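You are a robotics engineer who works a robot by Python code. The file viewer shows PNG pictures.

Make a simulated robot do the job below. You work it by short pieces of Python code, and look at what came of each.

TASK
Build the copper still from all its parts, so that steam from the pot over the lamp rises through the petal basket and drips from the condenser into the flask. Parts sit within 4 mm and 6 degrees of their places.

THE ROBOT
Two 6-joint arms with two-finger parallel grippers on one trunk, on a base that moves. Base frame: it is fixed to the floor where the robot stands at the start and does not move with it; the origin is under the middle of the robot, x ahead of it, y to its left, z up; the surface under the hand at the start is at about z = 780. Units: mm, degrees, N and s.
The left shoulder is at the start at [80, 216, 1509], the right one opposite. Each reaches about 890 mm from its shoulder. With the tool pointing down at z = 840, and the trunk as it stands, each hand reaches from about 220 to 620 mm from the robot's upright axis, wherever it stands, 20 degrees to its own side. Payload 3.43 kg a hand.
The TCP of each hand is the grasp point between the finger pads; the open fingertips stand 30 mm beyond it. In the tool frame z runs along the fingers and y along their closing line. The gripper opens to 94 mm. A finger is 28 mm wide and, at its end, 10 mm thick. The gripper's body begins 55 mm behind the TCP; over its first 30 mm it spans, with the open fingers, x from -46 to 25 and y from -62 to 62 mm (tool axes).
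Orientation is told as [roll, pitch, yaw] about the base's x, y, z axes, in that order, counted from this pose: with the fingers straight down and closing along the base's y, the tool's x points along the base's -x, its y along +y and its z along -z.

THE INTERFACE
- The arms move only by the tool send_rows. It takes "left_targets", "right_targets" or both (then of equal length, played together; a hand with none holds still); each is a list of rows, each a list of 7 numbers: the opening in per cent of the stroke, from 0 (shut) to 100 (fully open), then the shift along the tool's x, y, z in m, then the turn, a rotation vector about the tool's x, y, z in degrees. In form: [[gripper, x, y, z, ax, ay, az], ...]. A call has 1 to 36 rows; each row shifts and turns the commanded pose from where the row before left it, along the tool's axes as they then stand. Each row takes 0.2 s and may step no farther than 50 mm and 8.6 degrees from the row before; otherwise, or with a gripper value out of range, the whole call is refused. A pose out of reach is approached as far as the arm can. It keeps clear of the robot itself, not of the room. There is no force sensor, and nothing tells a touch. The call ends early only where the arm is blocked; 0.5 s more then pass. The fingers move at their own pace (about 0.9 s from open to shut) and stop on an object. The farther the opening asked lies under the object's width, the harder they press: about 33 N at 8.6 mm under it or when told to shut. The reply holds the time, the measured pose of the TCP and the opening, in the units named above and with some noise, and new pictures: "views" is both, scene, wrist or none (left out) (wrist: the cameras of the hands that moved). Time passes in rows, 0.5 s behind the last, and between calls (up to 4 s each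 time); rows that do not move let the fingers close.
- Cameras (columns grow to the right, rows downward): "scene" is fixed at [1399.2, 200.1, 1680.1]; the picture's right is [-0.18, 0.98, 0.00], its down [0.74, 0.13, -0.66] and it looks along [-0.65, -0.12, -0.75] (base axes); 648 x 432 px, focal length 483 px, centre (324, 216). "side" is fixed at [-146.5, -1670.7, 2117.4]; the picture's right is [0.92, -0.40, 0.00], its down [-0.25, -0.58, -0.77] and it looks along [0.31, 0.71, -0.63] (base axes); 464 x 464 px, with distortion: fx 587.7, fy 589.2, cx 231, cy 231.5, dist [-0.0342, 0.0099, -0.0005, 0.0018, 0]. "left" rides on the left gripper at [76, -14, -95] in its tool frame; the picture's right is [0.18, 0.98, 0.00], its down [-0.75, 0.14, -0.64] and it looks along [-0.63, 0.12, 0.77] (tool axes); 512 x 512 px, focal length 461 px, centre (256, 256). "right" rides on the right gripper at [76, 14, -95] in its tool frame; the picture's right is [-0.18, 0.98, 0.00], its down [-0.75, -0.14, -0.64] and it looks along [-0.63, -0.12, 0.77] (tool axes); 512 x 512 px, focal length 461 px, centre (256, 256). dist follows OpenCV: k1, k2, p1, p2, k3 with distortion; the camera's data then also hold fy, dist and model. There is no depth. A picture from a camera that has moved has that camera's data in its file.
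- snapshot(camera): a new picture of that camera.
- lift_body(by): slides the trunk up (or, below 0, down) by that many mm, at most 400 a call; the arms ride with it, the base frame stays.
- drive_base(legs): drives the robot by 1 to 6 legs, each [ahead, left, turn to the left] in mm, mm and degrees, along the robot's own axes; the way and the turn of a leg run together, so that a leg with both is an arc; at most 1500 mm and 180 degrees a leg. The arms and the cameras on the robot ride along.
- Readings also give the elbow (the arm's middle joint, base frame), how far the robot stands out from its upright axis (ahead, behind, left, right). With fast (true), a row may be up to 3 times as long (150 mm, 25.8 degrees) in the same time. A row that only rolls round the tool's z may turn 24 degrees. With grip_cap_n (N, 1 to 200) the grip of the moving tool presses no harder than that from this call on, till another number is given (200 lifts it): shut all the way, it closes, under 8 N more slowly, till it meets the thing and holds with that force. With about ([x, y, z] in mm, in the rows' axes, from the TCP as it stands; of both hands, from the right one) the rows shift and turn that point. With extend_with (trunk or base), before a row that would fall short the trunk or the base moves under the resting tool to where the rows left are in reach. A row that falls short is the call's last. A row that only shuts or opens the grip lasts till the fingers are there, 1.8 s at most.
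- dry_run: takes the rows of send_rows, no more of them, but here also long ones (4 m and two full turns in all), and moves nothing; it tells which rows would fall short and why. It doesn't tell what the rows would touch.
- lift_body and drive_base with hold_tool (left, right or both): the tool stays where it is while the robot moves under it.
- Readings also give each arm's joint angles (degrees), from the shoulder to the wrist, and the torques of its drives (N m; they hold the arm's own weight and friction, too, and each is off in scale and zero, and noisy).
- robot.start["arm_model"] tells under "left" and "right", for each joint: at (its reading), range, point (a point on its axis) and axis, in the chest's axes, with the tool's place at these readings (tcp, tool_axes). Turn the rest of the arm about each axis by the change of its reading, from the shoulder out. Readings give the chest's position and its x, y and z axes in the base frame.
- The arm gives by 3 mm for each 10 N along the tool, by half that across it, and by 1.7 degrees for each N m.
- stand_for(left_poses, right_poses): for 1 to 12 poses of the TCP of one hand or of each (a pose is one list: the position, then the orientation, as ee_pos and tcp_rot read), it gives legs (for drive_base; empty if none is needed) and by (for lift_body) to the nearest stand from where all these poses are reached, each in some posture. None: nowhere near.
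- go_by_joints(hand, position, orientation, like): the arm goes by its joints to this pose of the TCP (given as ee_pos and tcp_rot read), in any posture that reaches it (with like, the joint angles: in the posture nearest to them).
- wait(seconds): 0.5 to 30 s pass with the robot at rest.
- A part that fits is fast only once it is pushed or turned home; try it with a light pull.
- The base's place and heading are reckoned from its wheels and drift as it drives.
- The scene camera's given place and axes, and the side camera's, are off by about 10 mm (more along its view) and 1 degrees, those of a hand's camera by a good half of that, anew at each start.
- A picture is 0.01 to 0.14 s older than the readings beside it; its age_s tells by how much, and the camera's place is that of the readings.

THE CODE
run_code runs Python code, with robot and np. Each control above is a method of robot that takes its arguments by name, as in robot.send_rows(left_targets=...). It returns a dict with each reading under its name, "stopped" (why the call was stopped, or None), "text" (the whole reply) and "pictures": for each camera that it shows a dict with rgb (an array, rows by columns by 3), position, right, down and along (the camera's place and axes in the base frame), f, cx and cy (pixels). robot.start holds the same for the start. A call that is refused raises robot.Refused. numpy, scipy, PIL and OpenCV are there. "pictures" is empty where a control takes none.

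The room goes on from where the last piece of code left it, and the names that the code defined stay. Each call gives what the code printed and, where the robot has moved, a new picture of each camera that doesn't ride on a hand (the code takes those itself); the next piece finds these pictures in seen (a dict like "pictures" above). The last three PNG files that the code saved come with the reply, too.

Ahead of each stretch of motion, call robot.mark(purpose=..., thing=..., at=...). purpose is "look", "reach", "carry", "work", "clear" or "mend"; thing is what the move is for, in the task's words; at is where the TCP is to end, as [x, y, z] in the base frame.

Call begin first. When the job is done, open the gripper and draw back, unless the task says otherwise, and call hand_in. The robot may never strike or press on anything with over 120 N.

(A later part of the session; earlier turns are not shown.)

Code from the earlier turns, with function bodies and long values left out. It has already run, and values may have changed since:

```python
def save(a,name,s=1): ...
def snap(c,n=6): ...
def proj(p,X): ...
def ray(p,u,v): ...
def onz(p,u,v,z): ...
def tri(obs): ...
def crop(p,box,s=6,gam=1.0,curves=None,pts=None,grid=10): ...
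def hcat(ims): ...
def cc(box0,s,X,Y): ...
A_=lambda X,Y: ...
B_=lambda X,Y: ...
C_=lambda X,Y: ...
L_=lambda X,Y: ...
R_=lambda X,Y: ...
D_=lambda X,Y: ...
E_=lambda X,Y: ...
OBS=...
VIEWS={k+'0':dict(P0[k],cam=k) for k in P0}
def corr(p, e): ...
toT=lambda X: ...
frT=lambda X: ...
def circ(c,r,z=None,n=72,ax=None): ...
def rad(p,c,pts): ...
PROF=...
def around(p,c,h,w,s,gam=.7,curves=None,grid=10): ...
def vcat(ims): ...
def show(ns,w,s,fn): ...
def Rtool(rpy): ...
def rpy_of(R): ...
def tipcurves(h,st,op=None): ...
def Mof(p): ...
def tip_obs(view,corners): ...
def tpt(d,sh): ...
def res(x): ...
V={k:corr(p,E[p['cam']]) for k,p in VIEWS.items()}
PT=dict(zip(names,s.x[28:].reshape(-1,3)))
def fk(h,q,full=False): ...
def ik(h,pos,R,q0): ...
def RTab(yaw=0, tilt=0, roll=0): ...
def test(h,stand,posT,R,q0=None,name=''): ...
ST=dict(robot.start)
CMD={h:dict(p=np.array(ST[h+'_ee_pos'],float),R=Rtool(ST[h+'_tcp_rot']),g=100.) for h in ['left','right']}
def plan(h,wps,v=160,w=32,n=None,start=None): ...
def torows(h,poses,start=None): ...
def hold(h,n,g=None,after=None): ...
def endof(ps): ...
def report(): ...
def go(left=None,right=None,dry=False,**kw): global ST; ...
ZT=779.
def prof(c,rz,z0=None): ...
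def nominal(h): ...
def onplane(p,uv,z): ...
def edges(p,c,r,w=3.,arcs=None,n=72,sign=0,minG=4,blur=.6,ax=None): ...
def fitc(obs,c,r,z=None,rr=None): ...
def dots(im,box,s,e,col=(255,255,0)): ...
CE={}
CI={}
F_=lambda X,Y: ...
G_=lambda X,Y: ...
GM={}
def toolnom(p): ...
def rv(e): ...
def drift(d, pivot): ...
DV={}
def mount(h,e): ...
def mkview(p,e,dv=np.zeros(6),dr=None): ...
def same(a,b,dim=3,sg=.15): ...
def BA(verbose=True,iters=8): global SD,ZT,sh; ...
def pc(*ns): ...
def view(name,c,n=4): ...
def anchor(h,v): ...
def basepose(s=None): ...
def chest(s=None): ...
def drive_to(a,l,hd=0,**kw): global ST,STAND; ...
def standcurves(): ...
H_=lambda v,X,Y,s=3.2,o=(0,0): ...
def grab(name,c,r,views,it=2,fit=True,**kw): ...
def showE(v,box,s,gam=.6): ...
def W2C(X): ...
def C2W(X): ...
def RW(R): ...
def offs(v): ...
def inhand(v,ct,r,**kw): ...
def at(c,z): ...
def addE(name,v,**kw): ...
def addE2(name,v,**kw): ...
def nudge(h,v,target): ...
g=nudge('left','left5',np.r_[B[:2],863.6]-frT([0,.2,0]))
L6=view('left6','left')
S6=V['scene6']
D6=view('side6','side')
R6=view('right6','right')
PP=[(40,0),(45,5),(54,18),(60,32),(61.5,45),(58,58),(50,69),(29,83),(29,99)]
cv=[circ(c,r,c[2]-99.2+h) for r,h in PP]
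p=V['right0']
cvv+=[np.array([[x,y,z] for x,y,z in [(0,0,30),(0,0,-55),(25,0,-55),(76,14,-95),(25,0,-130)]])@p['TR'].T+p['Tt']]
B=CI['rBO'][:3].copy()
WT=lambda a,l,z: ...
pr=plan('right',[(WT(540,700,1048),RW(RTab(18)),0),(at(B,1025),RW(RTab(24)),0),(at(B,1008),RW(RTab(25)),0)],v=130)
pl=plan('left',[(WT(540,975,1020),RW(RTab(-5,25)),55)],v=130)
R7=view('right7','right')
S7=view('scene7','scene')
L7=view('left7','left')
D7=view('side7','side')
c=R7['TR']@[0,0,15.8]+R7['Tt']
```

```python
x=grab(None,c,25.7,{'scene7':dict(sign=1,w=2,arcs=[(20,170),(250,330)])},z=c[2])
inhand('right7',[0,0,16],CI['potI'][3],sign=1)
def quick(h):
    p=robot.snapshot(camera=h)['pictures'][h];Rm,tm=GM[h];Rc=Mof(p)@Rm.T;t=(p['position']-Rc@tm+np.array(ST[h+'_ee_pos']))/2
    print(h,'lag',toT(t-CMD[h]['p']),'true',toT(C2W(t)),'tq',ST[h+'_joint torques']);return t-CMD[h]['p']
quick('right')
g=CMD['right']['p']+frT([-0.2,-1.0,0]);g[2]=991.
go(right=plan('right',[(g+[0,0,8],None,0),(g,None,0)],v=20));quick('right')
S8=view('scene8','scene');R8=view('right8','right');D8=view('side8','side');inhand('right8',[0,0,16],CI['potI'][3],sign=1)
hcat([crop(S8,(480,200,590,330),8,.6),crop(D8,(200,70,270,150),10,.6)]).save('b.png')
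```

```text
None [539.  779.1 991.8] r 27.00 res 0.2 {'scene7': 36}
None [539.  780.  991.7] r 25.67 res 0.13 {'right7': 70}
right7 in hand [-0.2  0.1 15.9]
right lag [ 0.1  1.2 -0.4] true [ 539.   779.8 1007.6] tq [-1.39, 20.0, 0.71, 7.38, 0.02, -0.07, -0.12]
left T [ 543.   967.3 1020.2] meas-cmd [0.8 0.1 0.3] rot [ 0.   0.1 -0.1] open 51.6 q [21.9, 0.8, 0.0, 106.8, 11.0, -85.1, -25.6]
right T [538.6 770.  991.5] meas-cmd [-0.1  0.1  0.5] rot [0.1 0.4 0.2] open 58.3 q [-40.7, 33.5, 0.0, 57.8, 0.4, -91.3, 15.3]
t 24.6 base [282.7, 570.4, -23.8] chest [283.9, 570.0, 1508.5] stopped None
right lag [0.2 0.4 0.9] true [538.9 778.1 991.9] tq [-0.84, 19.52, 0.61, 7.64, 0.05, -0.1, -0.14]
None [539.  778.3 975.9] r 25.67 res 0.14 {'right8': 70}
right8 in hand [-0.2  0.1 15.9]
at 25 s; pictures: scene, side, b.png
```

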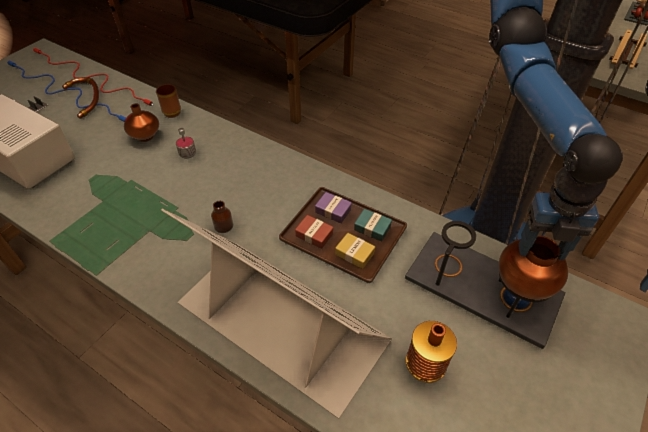

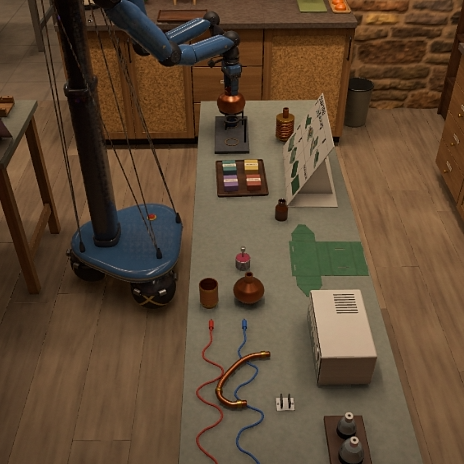

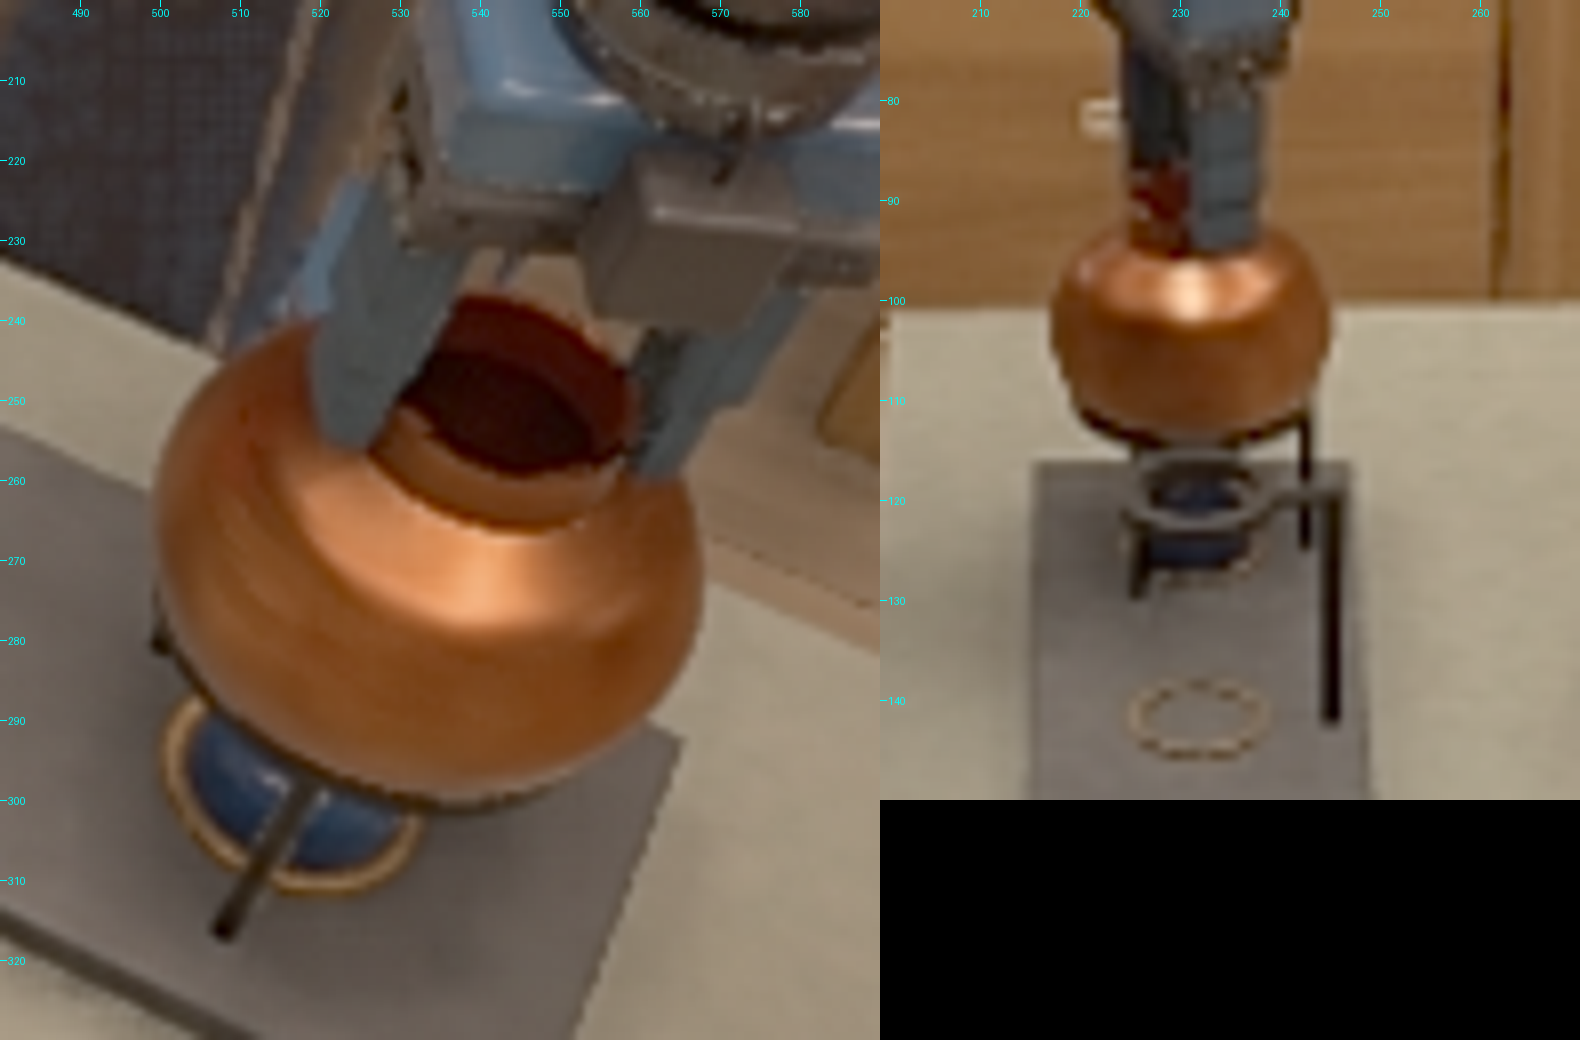

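```python
g=CMD['right']['p']-[0,0,4]
go(right=plan('right',[(g,None,0)],n=2));quick('right')
R9=view('right9','right');inhand('right9',[0,0,16],CI['potI'][3],sign=1)
```

```text
left T [ 542.8  967.4 1020.2] meas-cmd [0.6 0.2 0.3] rot [ 0.   0.1 -0.1] open 51.6 q [21.9, 0.8, 0.0, 106.7, 11.0, -85.1, -25.6]
right T [537.8 770.3 988.3] meas-cmd [-0.9  0.4  1.3] rot [0.  0.2 0.2] open 58.3 q [-40.8, 33.5, 0.0, 57.3, 0.2, -90.8, 15.4]
t 25.4 base [282.7, 570.5, -23.8] chest [283.7, 570.3, 1508.6] stopped None
right lag [-0.3  0.3  2.2] true [538.4 778.  989.2] tq [-1.48, 17.41, 0.54, 5.56, -0.06, -0.36, -0.06]
None [538.5 778.2 973.3] r 25.67 res 0.13 {'right9': 70}
right9 in hand [-0.2  0.1 15.9]
at 25 s; pictures: scene, side
```

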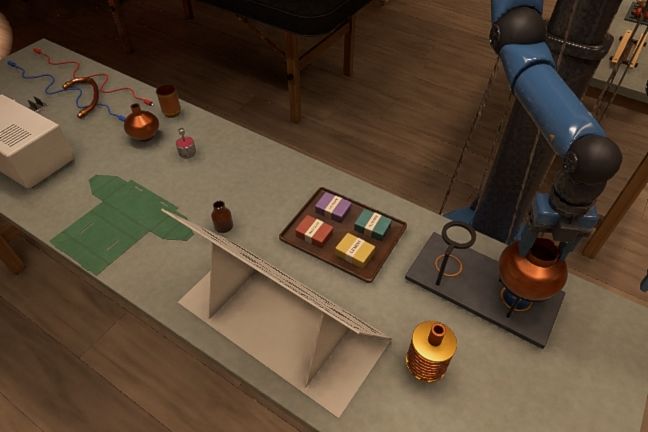

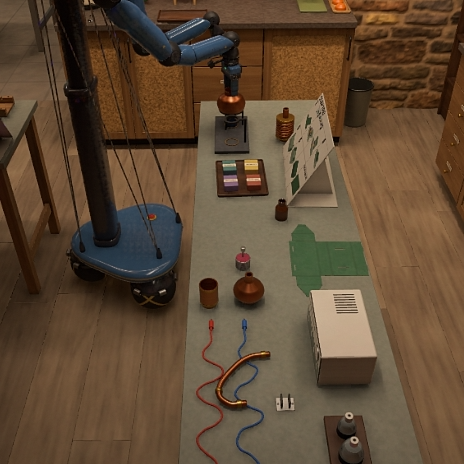

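```python
robot.mark(purpose='work',thing='press the pot home in its ring',at=[float(x) for x in CMD['right']['p']])
g=CMD['right']['p']-[0,0,3]
go(right=plan('right',[(g,None,0)],n=2));quick('right')
R9=view('right9','right');inhand('right9',[0,0,16],CI['potI'][3],sign=1)
# plan the way to the flask (no motion)
def simpath(h,poses,dz=0,q0=None,every=2):
    c,Rc=chest();c=c+[0,0,dz];q=np.array(ST[h+'_joint angles'] if q0 is None else q0,float)
    for i,(p,R,g_) in enumerate(poses):
        q2,e=ik(h,Rc.T@(p-c),Rc.T@R,q);pts=fk(h,q2,True)[2]
        if i%every==0 or e>.5 or i==len(poses)-1:print(i,toT(p),q2,'err %.1f'%e,'dq %.0f'%np.abs(q2-q).max(),'elb',toT(Rc@pts[2]+c),'wr',toT(Rc@pts[4]+c))
        q=q2
    return q
s1=(42.4,637.5,-1.05,0)
for dz in (-200,-250,-300):
  s1=(42.4,637.5,-1.05,dz);print(dz)
  for yaw in (-45,-38,-20,-10):test('right',s1,[715-12,114,825],RTab(yaw,58),name='pick %d'%yaw)
  for yaw in (0,15,45,55):test('right',s1,[539-12,624,843],RTab(yaw,58),name='place %d'%yaw)
  test('left',s1,[762,682,922],RTab(-10,45),name='cond');test('left',s1,[530,627,1065],RTab(-20,45),name='cond pl')
```

```text
left T [ 543.1  967.9 1020.2] meas-cmd [0.8 0.6 0.3] rot [ 0.   0.1 -0.1] open 51.6 q [21.9, 0.8, 0.0, 106.7, 11.0, -85.1, -25.6]
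right T [538.8 770.9 988.9] meas-cmd [0.1 1.  4.9] rot [-0.1  0.1  0.1] open 58.3 q [-40.9, 33.8, 0.0, 56.6, 0.0, -90.6, 15.5]
t 26.0 base [282.7, 570.4, -23.8] chest [283.7, 569.8, 1508.0] stopped None
right lag [-0.7  0.7  5.7] true [538.  778.4 989.6] tq [-1.44, 13.76, 0.75, 4.09, 0.0, 0.05, 0.0]
None [538.2 778.5 973.7] r 25.67 res 0.1 {'right9': 69}
right9 in hand [-0.2  0.1 15.9]
-200
pick -45   right [ 20.6  24.3   0.   61.7 -35.3 -35.5  42.9] err 0.0 elbow [288.  352.9 992.8]
pick -38   right [ 22.9  22.9   0.   63.8 -23.1 -31.6  27.4] err 0.0 elbow [278.2 349.1 988.6]
pick -20   right [ 29.3  22.6   0.   64.3  17.5 -30.5 -20.7] err 0.0 elbow [267.7 332.8 987.5]
pick -10   right [ 32.7  24.4   0.   61.5  35.8 -35.7 -43.5] err 0.0 elbow [270.5 318.6 993.1]
place 0    right [-42.   -7.2   0.  105.2 -42.1 -55.9  51.5] err 0.0 elbow [111.5 414.7 943.7]
place 15   right [-34.4 -10.7   0.  108.6 -22.8 -43.5  26.9] err 0.0 elbow [ 92.  403.2 944.9]
place 45   right [-16.8  -9.4   0.  107.3  33.5 -48.7 -40.1] err 0.0 elbow [ 96.4 414.3 944.3]
place 55   right [-12.2  -6.5   0.  104.6  43.9 -57.9 -54. ] err 0.0 elbow [113.7 419.5 943.6]
cond       left [-15.3  27.6   0.   80.5  -5.  -63.3   6.7] err 0.0 elbow [ 318.4  795.2 1003.8]
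cond pl    left [ -32.1   12.9    0.   134.4   -9.5 -102.8    7.3] err 0.0 elbow [223.9 787.6 962.9]
-250
pick -45   right [ 20.6  23.3   0.   72.2 -29.1 -43.6  34.9] err 0.0 elbow [282.9 354.9 939.7]
pick -38   right [ 22.9  22.1   0.   74.1 -18.4 -40.5  21.8] err 0.0 elbow [273.9 351.1 936. ]
pick -20   right [ 29.3  21.8   0.   74.6  13.8 -39.6 -16.3] err 0.0 elbow [263.7 335.1 935.1]
pick -10   right [ 32.7  23.4   0.   72.1  29.5 -43.8 -35.4] err 0.0 elbow [265.9 321.7 939.9]
place 0    right [-42.   -6.4   0.  113.5 -38.6 -62.8  44.7] err 0.0 elbow [115.5 418.1 893.6]
place 15   right [-34.4  -9.9   0.  116.9 -19.8 -52.   22.5] err 0.0 elbow [ 96.3 406.  894.5]
place 45   right [-16.8  -8.6   0.  115.6  29.8 -56.5 -34.1] err 0.0 elbow [101.4 415.7 894. ]
place 55   right [-12.2  -5.7   0.  112.8  40.5 -64.6 -47.1] err 0.0 elbow [118.8 420.5 893.6]
cond       left [-15.3  29.8   0.   86.1  -4.7 -71.1   6. ] err 0.0 elbow [329.5 792.  961.7]
cond pl    left [ -32.1   20.6    0.   136.5  -10.  -112.6    5.5] err 0.0 elbow [261.9 762.8 931.8]
-300
pick -45   right [ 20.6  23.8   0.   80.4 -25.5 -51.4  29.4] err 0.0 elbow [285.5 353.9 891.3]
pick -38   right [ 22.9  22.7   0.   82.2 -15.8 -48.8  18.1] err 0.0 elbow [276.9 349.7 887.8]
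pick -20   right [ 29.3  22.4   0.   82.7  11.8 -48.1 -13.5] err 0.0 elbow [266.7 333.4 886.9]
pick -10   right [ 32.7  23.9   0.   80.4  25.9 -51.5 -29.9] err 0.0 elbow [268.2 320.2 891.5]
place 0    right [-42.   -4.3   0.  120.6 -36.2 -70.2  38.6] err 0.0 elbow [125.6 426.9 843.7]
place 15   right [-34.4  -7.8   0.  124.1 -17.8 -60.9  18.8] err 0.0 elbow [107.6 413.5 843.8]
place 45   right [-16.8  -6.4   0.  122.8  27.3 -64.7 -29. ] err 0.0 elbow [114.4 419.3 843.6]
place 55   right [-12.2  -3.6   0.  119.9  38.2 -71.7 -40.8] err 0.0 elbow [131.9 423.1 843.9]
cond       left [-15.3  32.9   0.   90.3  -4.6 -78.5   5.4] err 0.0 elbow [344.9 787.5 923.9]
cond pl    left [ -32.4   25.6    0.   138.1  -11.2 -115.     4.2] err 16.8 elbow [284.7 746.6 897.3]
at 26 s; pictures: scene, side
```

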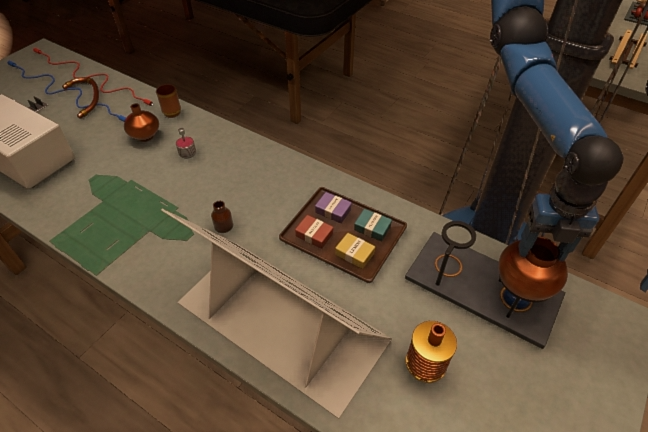

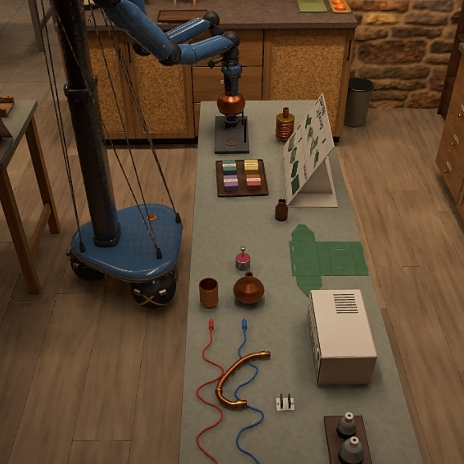

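```python
g=CMD['right']['p'].copy()
robot.mark(purpose='clear',thing='pot',at=[float(x) for x in g+[0,0,60]])
pr=plan('right',[(g+[0,0,4.5],None,0)],n=1);pr+=hold('right',2,80,pr);pr+=plan('right',[(g+[0,0,62],None,80)],v=120,start=endof(pr))
go(right=pr)
R10=view('right10','right');S10=view('scene10','scene')
x=grab('potS',np.r_[B[:2],973.4],25.67,{'right10':dict(sign=1,w=5),'scene10':dict(sign=1,w=2,arcs=[(20,170)])},rr=25.67)
crop(R10,(60,0,460,300),3,.6,curves=[circ(x[:3],25.67),circ(B,28.9,x[2])],grid=20).save('a.png')
def tz(R):return R[:,2]
FL=CI['flaskI'][:3].copy();RF=RTab(-40,58,-180)
gF=np.r_[FL[:2],ZT+30]-15*tz(RF);preF=gF-65*tz(RF)+[0,0,14]
CO=PT['cond'].copy();RC=RTab(-10,45);gC=np.r_[CO[:2],917.5]-18*tz(RC);preC=gC-45*tz(RC)+[0,0,18]
print(toT(gF),toT(preF),toT(gC),toT(preC))
p0=CMD['right']['p'];p1=W2C(preF+[0,0,200])
wp=[(p0+(p1-p0)*f+frT([-25,0,12])*np.sin(np.pi*f),RW(RTab(25-65*f,58*f,-180*f)),80-8*f) for f in (.25,.5,.75,1)]
pr=plan('right',wp,v=175,w=38)
pl=hold('left',7)+plan('left',[(WT(600,860,1130),RW(RTab(-8,38)),52),(W2C(preC+[0,0,200]),RW(RC),50)],n=len(pr)-7)
simpath('right',pr);simpath('left',pl,every=4)
go(pl,pr,dry=True)
```

```text
left T [ 543.3  967.8 1020.1] meas-cmd [1.1 0.5 0.2] rot [ 0.   0.1 -0.1] open 51.6 q [21.9, 0.8, 0.0, 106.8, 11.0, -85.1, -25.6]
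right T [ 538.9  769.3 1044.3] meas-cmd [ 0.2 -0.6 -1.7] rot [-0.1  0.1  0.1] open 75.6 q [-40.9, 33.5, 0.0, 67.3, 0.0, -101.0, 15.5]
t 29.1 base [282.7, 570.4, -23.8] chest [284.0, 569.3, 1507.8] stopped None
potS [538.9 779.  972.6] r 25.67 res 0.16 {'right10': 72, 'scene10': 28}
[705.6 122.1 818.8] [663.4 157.5 867.2] [760.  681.9 930.2] [728.6 687.4 980. ]
0 [ 539.   762.8 1046.7] [ -40.5   32.4    0.    69.7   -0.5 -101.6   13.7] err 0.0 dq 2 elb [ 290.8  560.9 1221.6] wr [ 536.6  763.2 1251.7]
2 [ 542.4  706.3 1052.3] [ -36.6   24.4    0.    83.7   -3.6 -103.2   -1.5] err 0.0 dq 10 elb [ 266.   524.3 1193.1] wr [ 521.   706.5 1256.2]
4 [ 548.3  635.7 1058.3] [ -29.9   15.9    0.    96.9   -4.9 -101.1  -21.7] err 0.0 dq 10 elb [ 235.   482.8 1169.6] wr [ 504.   631.  1258.4]
6 [ 556.   565.1 1063.4] [-22.8  10.    0.  105.   -7.5 -97.8 -42.4] err 0.0 dq 10 elb [ 209.   454.6 1157.5] wr [ 490.8  567.5 1257.7]
8 [ 566.4  494.5 1067.6] [-14.7   5.3   0.  110.   -9.  -91.5 -63.5] err 0.0 dq 11 elb [ 185.1  434.4 1150.5] wr [ 479.4  506.2 1252.8]
10 [ 578.9  425.9 1069.4] [ -6.4   2.9   0.  111.3  -9.9 -84.4 -84. ] err 0.0 dq 10 elb [ 172.   422.9 1147.9] wr [ 475.5  451.3 1244.5]
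12 [ 594.7  358.8 1070.4] [   1.1    2.7    0.   109.5  -11.9  -76.5 -103. ] err 0.0 dq 9 elb [ 170.7  415.7 1147.7] wr [ 478.6  404.3 1233.1]
14 [ 611.7  294.1 1070.7] [   8.5    3.6    0.   105.6  -12.3  -66.8 -121.3] err 0.0 dq 9 elb [ 175.7  407.9 1148.6] wr [ 483.6  356.4 1218. ]
16 [ 629.5  231.9 1070. ] [  13.5    7.2    0.    98.8  -16.9  -60.  -135.4] err 0.0 dq 7 elb [ 196.2  397.2 1153. ] wr [ 501.7  318.2 1205. ]
18 [ 648.3  171.8 1068.5] [  18.1   11.1    0.    90.2  -21.7  -49.9 -147.7] err 0.0 dq 6 elb [ 217.2  382.9 1159.5] wr [ 518.2  278.4 1185.5]
20 [ 656.2  148.4 1067.6] [  19.9   12.9    0.    86.1  -23.8  -45.1 -152. ] err 0.0 dq 1 elb [ 226.1  376.  1163. ] wr [ 524.4  261.7 1176.2]
0 [ 542.2  967.2 1019.9] [ 22.    0.6   0.  106.8  11.  -84.9 -25.4] err 0.0 dq 0 elb [ 162.7  863.5 1146. ] wr [ 456.1  975.9 1205.7]
4 [ 542.2  967.2 1019.9] [ 22.    0.6   0.  106.8  11.  -84.9 -25.4] err 0.0 dq 0 elb [ 162.7  863.5 1146. ] wr [ 456.1  975.9 1205.7]
8 [ 549.3  950.  1041.9] [ 19.5   0.5   0.  110.4  11.  -86.1 -23. ] err 0.0 dq 3 elb [ 162.8  861.7 1145.9] wr [ 456.7  960.2 1224.5]
12 [ 597.4  857.6 1127. ] [  5.5   4.2   0.  118.5   7.9 -86.1 -10.9] err 0.0 dq 4 elb [ 188.1  853.9 1149.3] wr [ 474.4  876.2 1289.9]
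16 [ 666.   755.2 1168.4] [ -8.8  15.3   0.  109.9   0.  -83.1   0. ] err 0.0 dq 3 elb [ 254.   826.6 1168.1] wr [ 530.9  778.7 1320.7]
20 [ 727.5  677.6 1180.1] [-16.4  25.5   0.   94.8  -4.9 -75.5   6. ] err 0.0 dq 1 elb [ 305.6  792.2 1196.9] wr [ 585.1  704.5 1325.1]
21 rows: every row is in reach
at 29 s; pictures: scene, side, a.png
```

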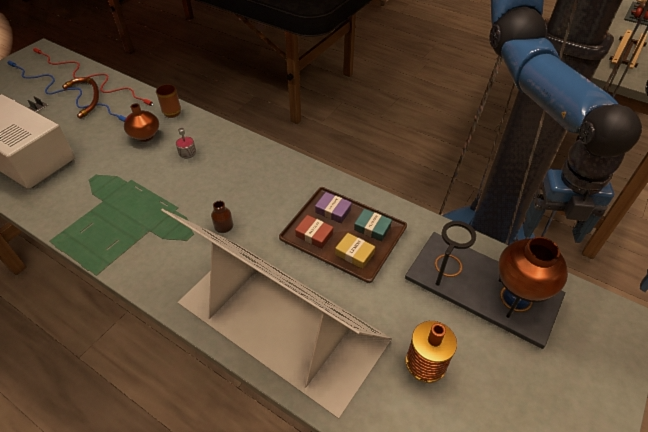

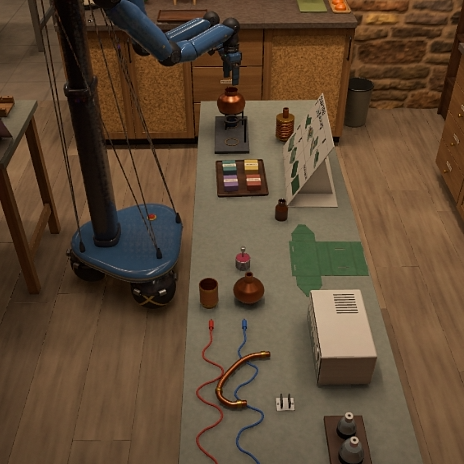

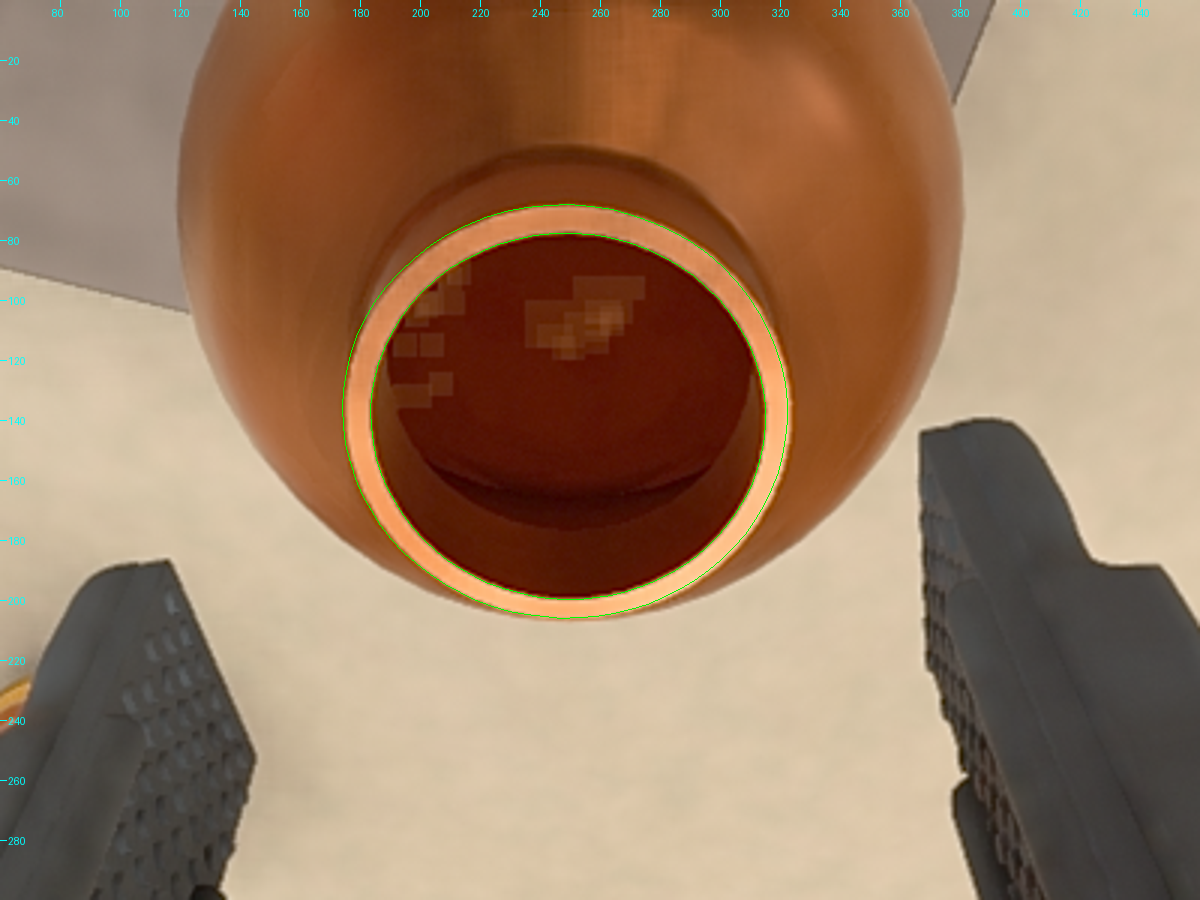

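```python
robot.mark(purpose='reach',thing='flask (right hand) and condenser (left hand)',at=[float(x) for x in W2C(gF)])
go(pl,pr)
R11=view('right11','right');L11=view('left11','left')
def lift(by,**kw):
    global ST
    z0=ST['chest position'][2];ST=robot.lift_body(by=by,**kw)
    for h in CMD:
        if kw.get('hold_tool') not in(h,'both'):CMD[h]['p']=CMD[h]['p']+[0,0,by]
    if ST['stopped']:print(ST['text'])
    print('dz',ST['chest position'][2]-z0);report()
if not ST['stopped'] and np.linalg.norm(np.array(ST['right_ee_pos'])-CMD['right']['p'])<6 and np.linalg.norm(np.array(ST['left_ee_pos'])-CMD['left']['p'])<6:
    lift(-200)
R12=view('right12','right');L12=view('left12','left');S12=view('scene12','scene')
PROF['flask']=[(23,1),(23,45),(14.5,61),(14.5,77.8),(11.9,77.8)]
crop(R12,(0,0,512,420),3,.6,curves=prof(FL,PROF['flask']),grid=20).save('a.png')
crop(L12,(0,0,512,420),3,.6,curves=prof(CO,[(25,0),(39,12),(39,111),(12,111),(12,149)]),grid=20).save('b.png')
hcat([crop(R11,(0,0,512,420),1.7,.6,curves=prof(FL,PROF['flask']),grid=40),crop(L11,(0,0,512,420),1.7,.6,grid=40)]).save('c.png')
```

```text
left T [ 728.   677.  1180.3] meas-cmd [ 0.5 -0.6  0.2] rot [-0.1 -0.1 -0.1] open 47.6 q [-16.6, 25.5, 0.0, 94.6, -5.0, -75.2, 6.3]
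right T [ 656.9  149.8 1065.8] meas-cmd [ 0.7  1.4 -1.8] rot [ 0.1  0.4 -0.3] open 67.5 q [19.7, 13.1, 0.0, 85.8, -24.4, -45.5, -151.4]
t 34.0 base [282.7, 570.5, -23.8] chest [284.3, 569.6, 1509.1] stopped None
dz -199.39999999999986
left T [728.8 675.1 981. ] meas-cmd [ 1.3 -2.5  0.9] rot [-0.2 -0.2 -0.2] open 47.6 q [-16.6, 25.5, 0.0, 94.4, -5.0, -75.0, 6.3]
right T [657.3 150.  867.7] meas-cmd [1.1 1.6 0.1] rot [ 0.1  0.4 -0.3] open 67.5 q [19.7, 13.0, 0.0, 85.7, -24.4, -45.3, -151.4]
t 37.0 base [282.7, 570.4, -23.8] chest [282.4, 569.3, 1309.7] stopped None
at 37 s; pictures: scene, side, a.png, b.png, c.png
```

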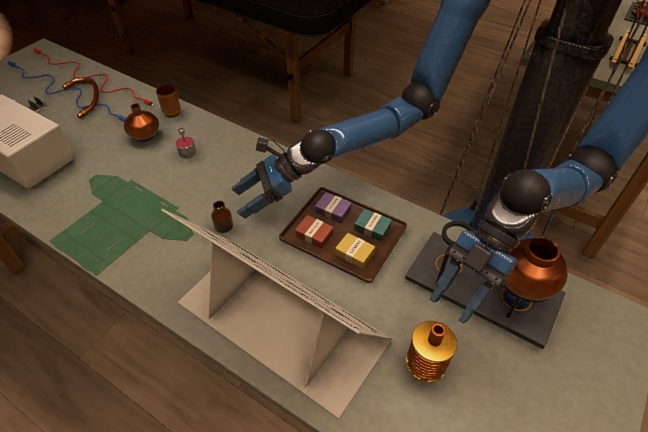

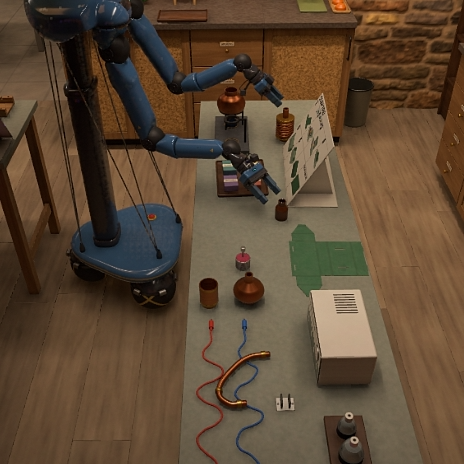

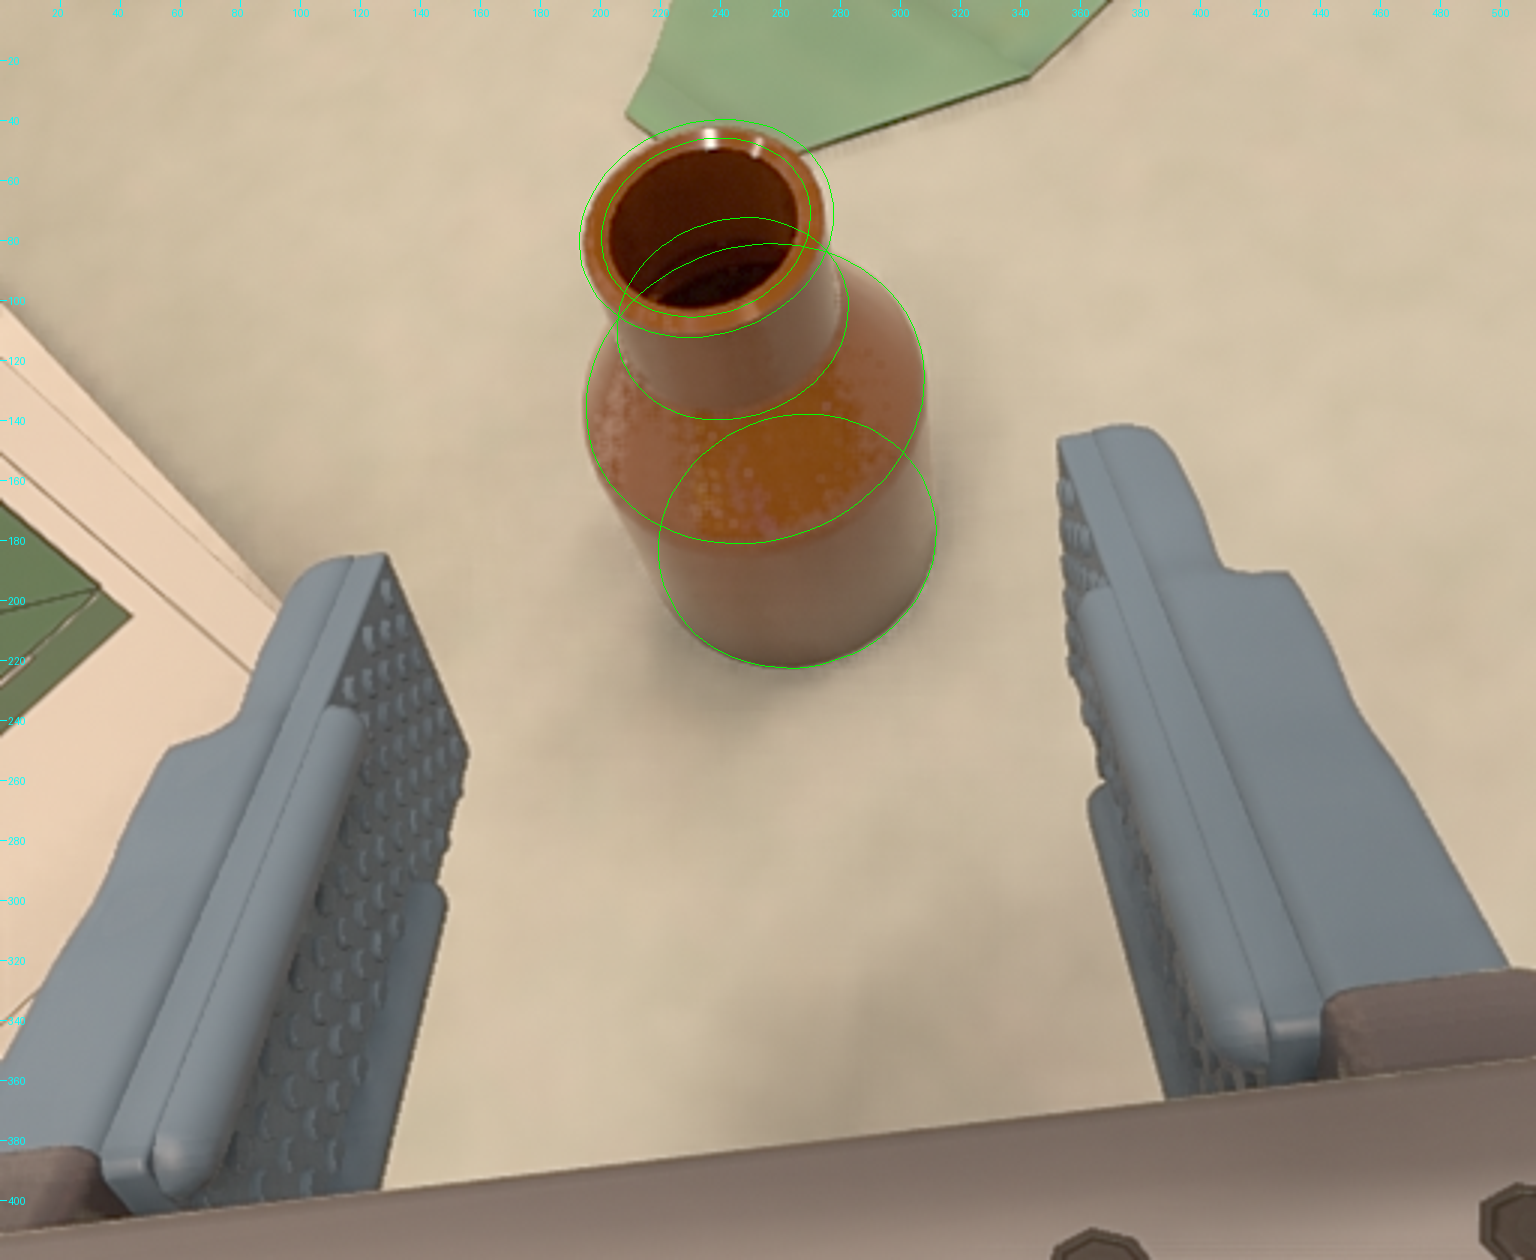

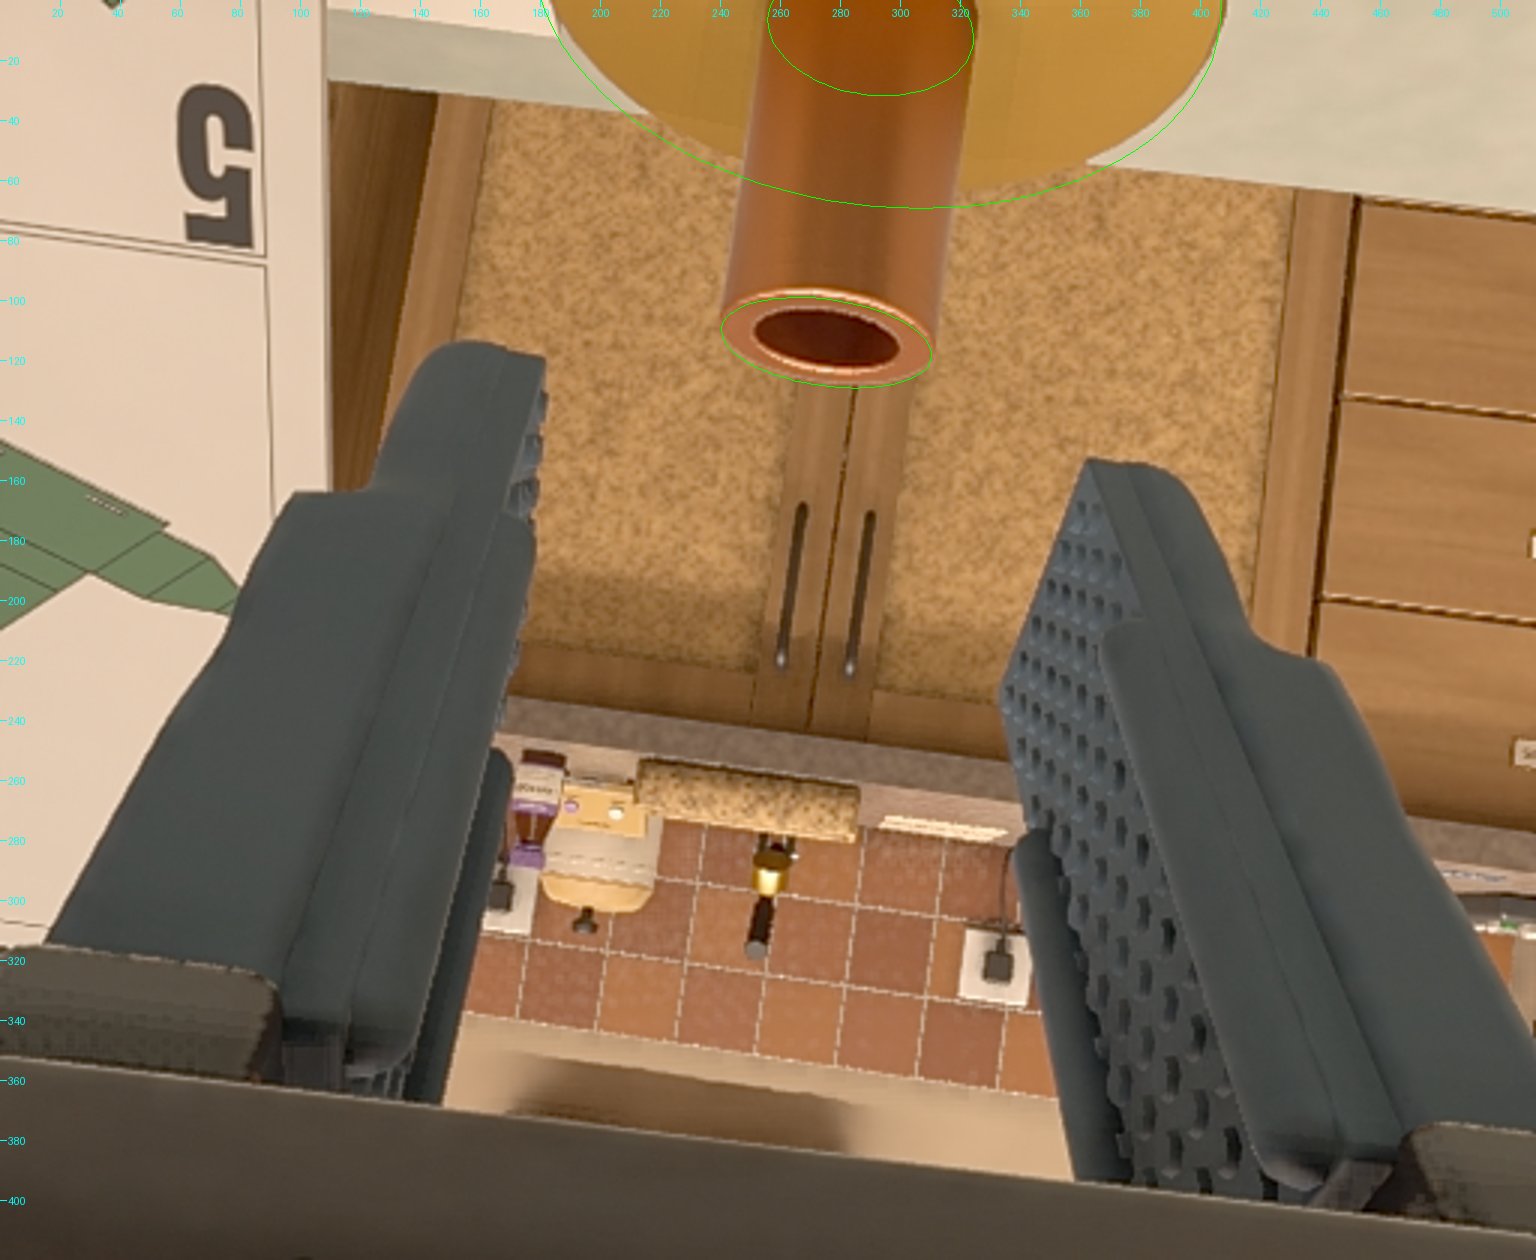

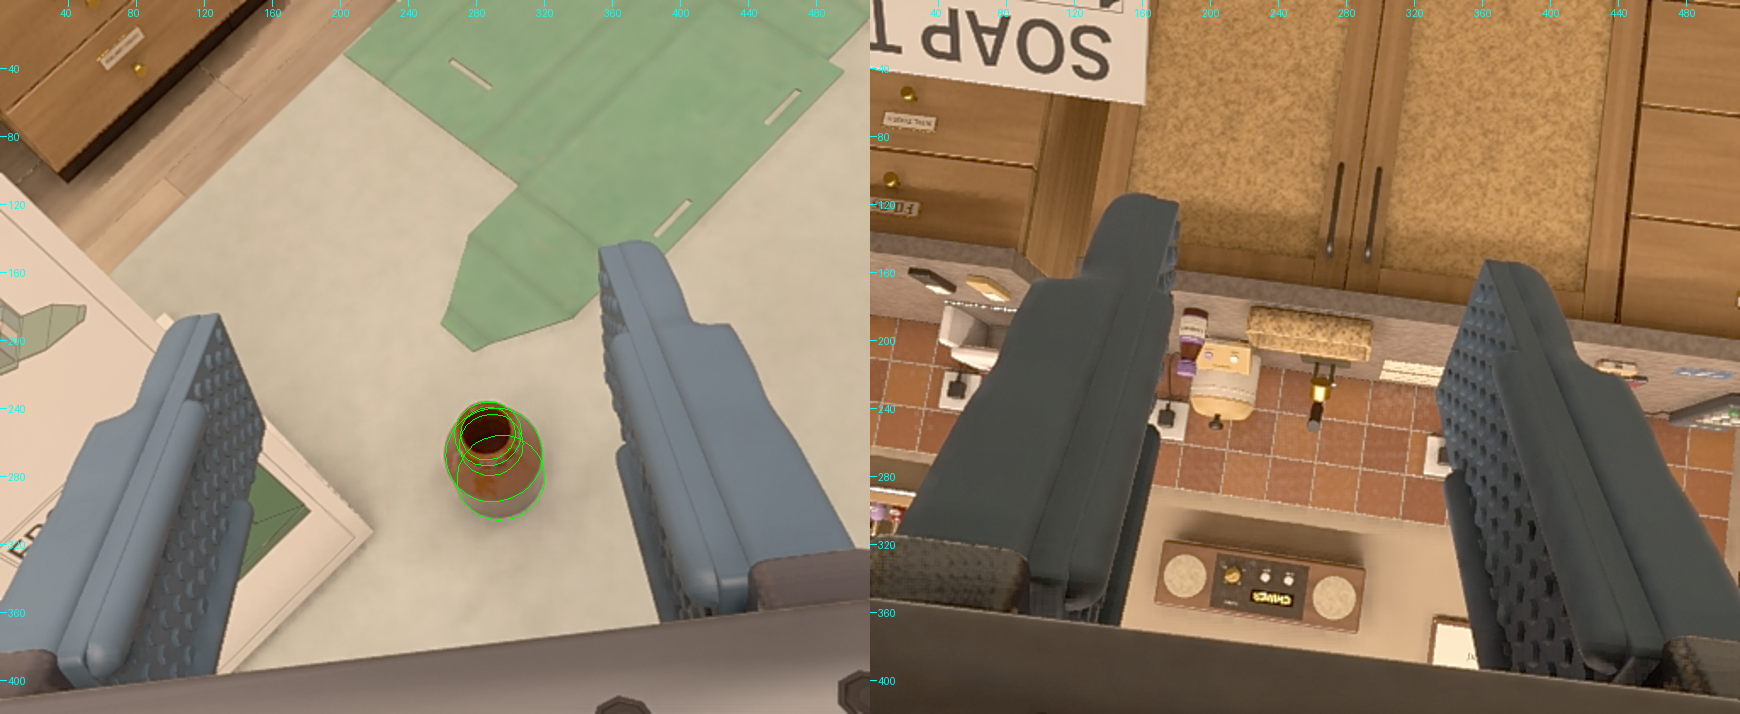

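```python
CE.pop('flaskI')
grab('flaskI',FL,10.7,{'right12':dict(sign=1,w=3),'right11':dict(sign=1,w=1.5),'right1':dict(sign=1,w=1.5),'right0':dict(sign=1,w=1.2)})
OBS['net4'].append(H_('right11',441,323,1.7));OBS['net3'].append(H_('right11',473,352,1.7));OBS['net5'].append(H_('right11',468,236,1.7));OBS['net6'].append(H_('right11',518,185,1.7));OBS['net2'].append(H_('right11',844,71,1.7));OBS['net4'].append(H_('right12',625,115,3))
grab('condI',CO,8.3,{'left12':dict(sign=1,w=3),'scene0':dict(sign=1,w=1.5)});same(('C','condI'),('P','cond'),sg=.6)
BA();pc('flaskI','condI','potS','rSI','mFI','rBO')
for v in ['left12','right12']:print(offs(v),DV[v])
FL=CI['flaskI'][:3].copy();CO=CI['condI'][:3].copy()
gF=np.r_[FL[:2],ZT+32]-18*tz(RF);gC=np.r_[CO[:2],CO[2]-13]-19*tz(RC)
gr=nudge('right','right12',gF);gl=nudge('left','left12',gC)
pr=plan('right',[(gr-30*tz(RW(RF))+[0,0,2],None,70),(gr,None,68)],v=70)
pl=plan('left',[(gl-25*tz(RW(RC))+[0,0,4],None,48),(gl,None,46)],n=len(pr))
pl+=hold('left',4,0,pl);pr+=hold('right',4,0,pr)
go(pl,pr)
R13=view('right13','right');L13=view('left13','left');S13=view('scene13','scene')
hcat([crop(R13,(60,0,460,420),2.2,.6,curves=prof(FL,PROF['flask']),grid=40),crop(L13,(60,0,460,420),2.2,.6,curves=prof(CO,[(39,110),(12,110),(12,CO[2]-ZT)]),grid=40)]).save('a.png')
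```

```text
flaskI [716.2 113.8 857.6] r 10.90 res 0.43 {'right12': 72, 'right11': 60, 'right1': 46, 'right0': 41}
condI [772.5 679.7 929.2] r 8.12 res 0.18 {'left12': 72, 'scene0': 72}
scene [0.69, -0.13, -12.09, -0.31, 0.16, -0.06] [2.73, 2.86, 1.42, 0.14, 0.13, 0.08]
side [6.82, 0.45, 5.97, 0.1, -0.13, 0.33] [6.24, 5.62, 7.65, 0.15, 0.17, 0.18]
left [-2.91, 1.16, 14.26, 0.24, 0.21, -0.38] [0.25, 0.42, 0.79, 0.08, 0.09, 0.09]
right [2.65, -3.63, -2.02, 0.04, 0.22, 0.1] [0.31, 0.45, 0.89, 0.08, 0.09, 0.1]
zt 781.1 tip [13.6  0.7 30. ] drift {1: [2.26, 2.01, -0.01, 0.02, -0.01, 0.61]} it 5
large [('tip:right1', 1.6)]
flaskI [714.9 113.8 858.4] r 10.77 sd [0.8 0.5 0.9 0.1]
condI [772.3 680.1 929.3] r 8.12 sd [1.3 1.  0.9 0.1]
potS [539.1 778.5 972.2] r 25.72 sd [1.2 0.9 1.1 0.1]
rSI [538.8 624.3 914.6] r 25.85 sd [0.9 0.7 0.9 0.2]
mFI [538.8 624.3 803. ] r 26.23 sd [0.9 0.7 0.9 0.1]
rBO [538.8 779.  884.6] r 55.75 sd [1.1 0.8 0.9 0.2]
(array([ 0.2, -2.9, -0.1]), array([-0.1, -0.1, -0.1])) [ 0.3  0.4 -0.1 -0.  -0.   0. ]
(array([0.3, 1.9, 0.3]), array([ 0.1,  0.4, -0.2])) [ 0.  -0.5 -0.2  0.   0.  -0. ]
left T [757.4 673.  931.5] meas-cmd [-0.6 -2.1  1.6] rot [ 0.1 -0.  -0.1] open 24.7 q [-15.9, 27.7, 0.0, 81.3, -4.9, -64.3, 6.5]
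right T [695.6 112.4 822.1] meas-cmd [-0.5  0.4 -0.5] rot [0.1 0.4 0.1] open 46.5 q [22.2, 22.5, 0.0, 63.8, -27.6, -32.9, -147.1]
t 40.4 base [282.7, 570.4, -23.8] chest [282.4, 569.2, 1309.7] stopped None
at 40 s; pictures: scene, side, a.png
```

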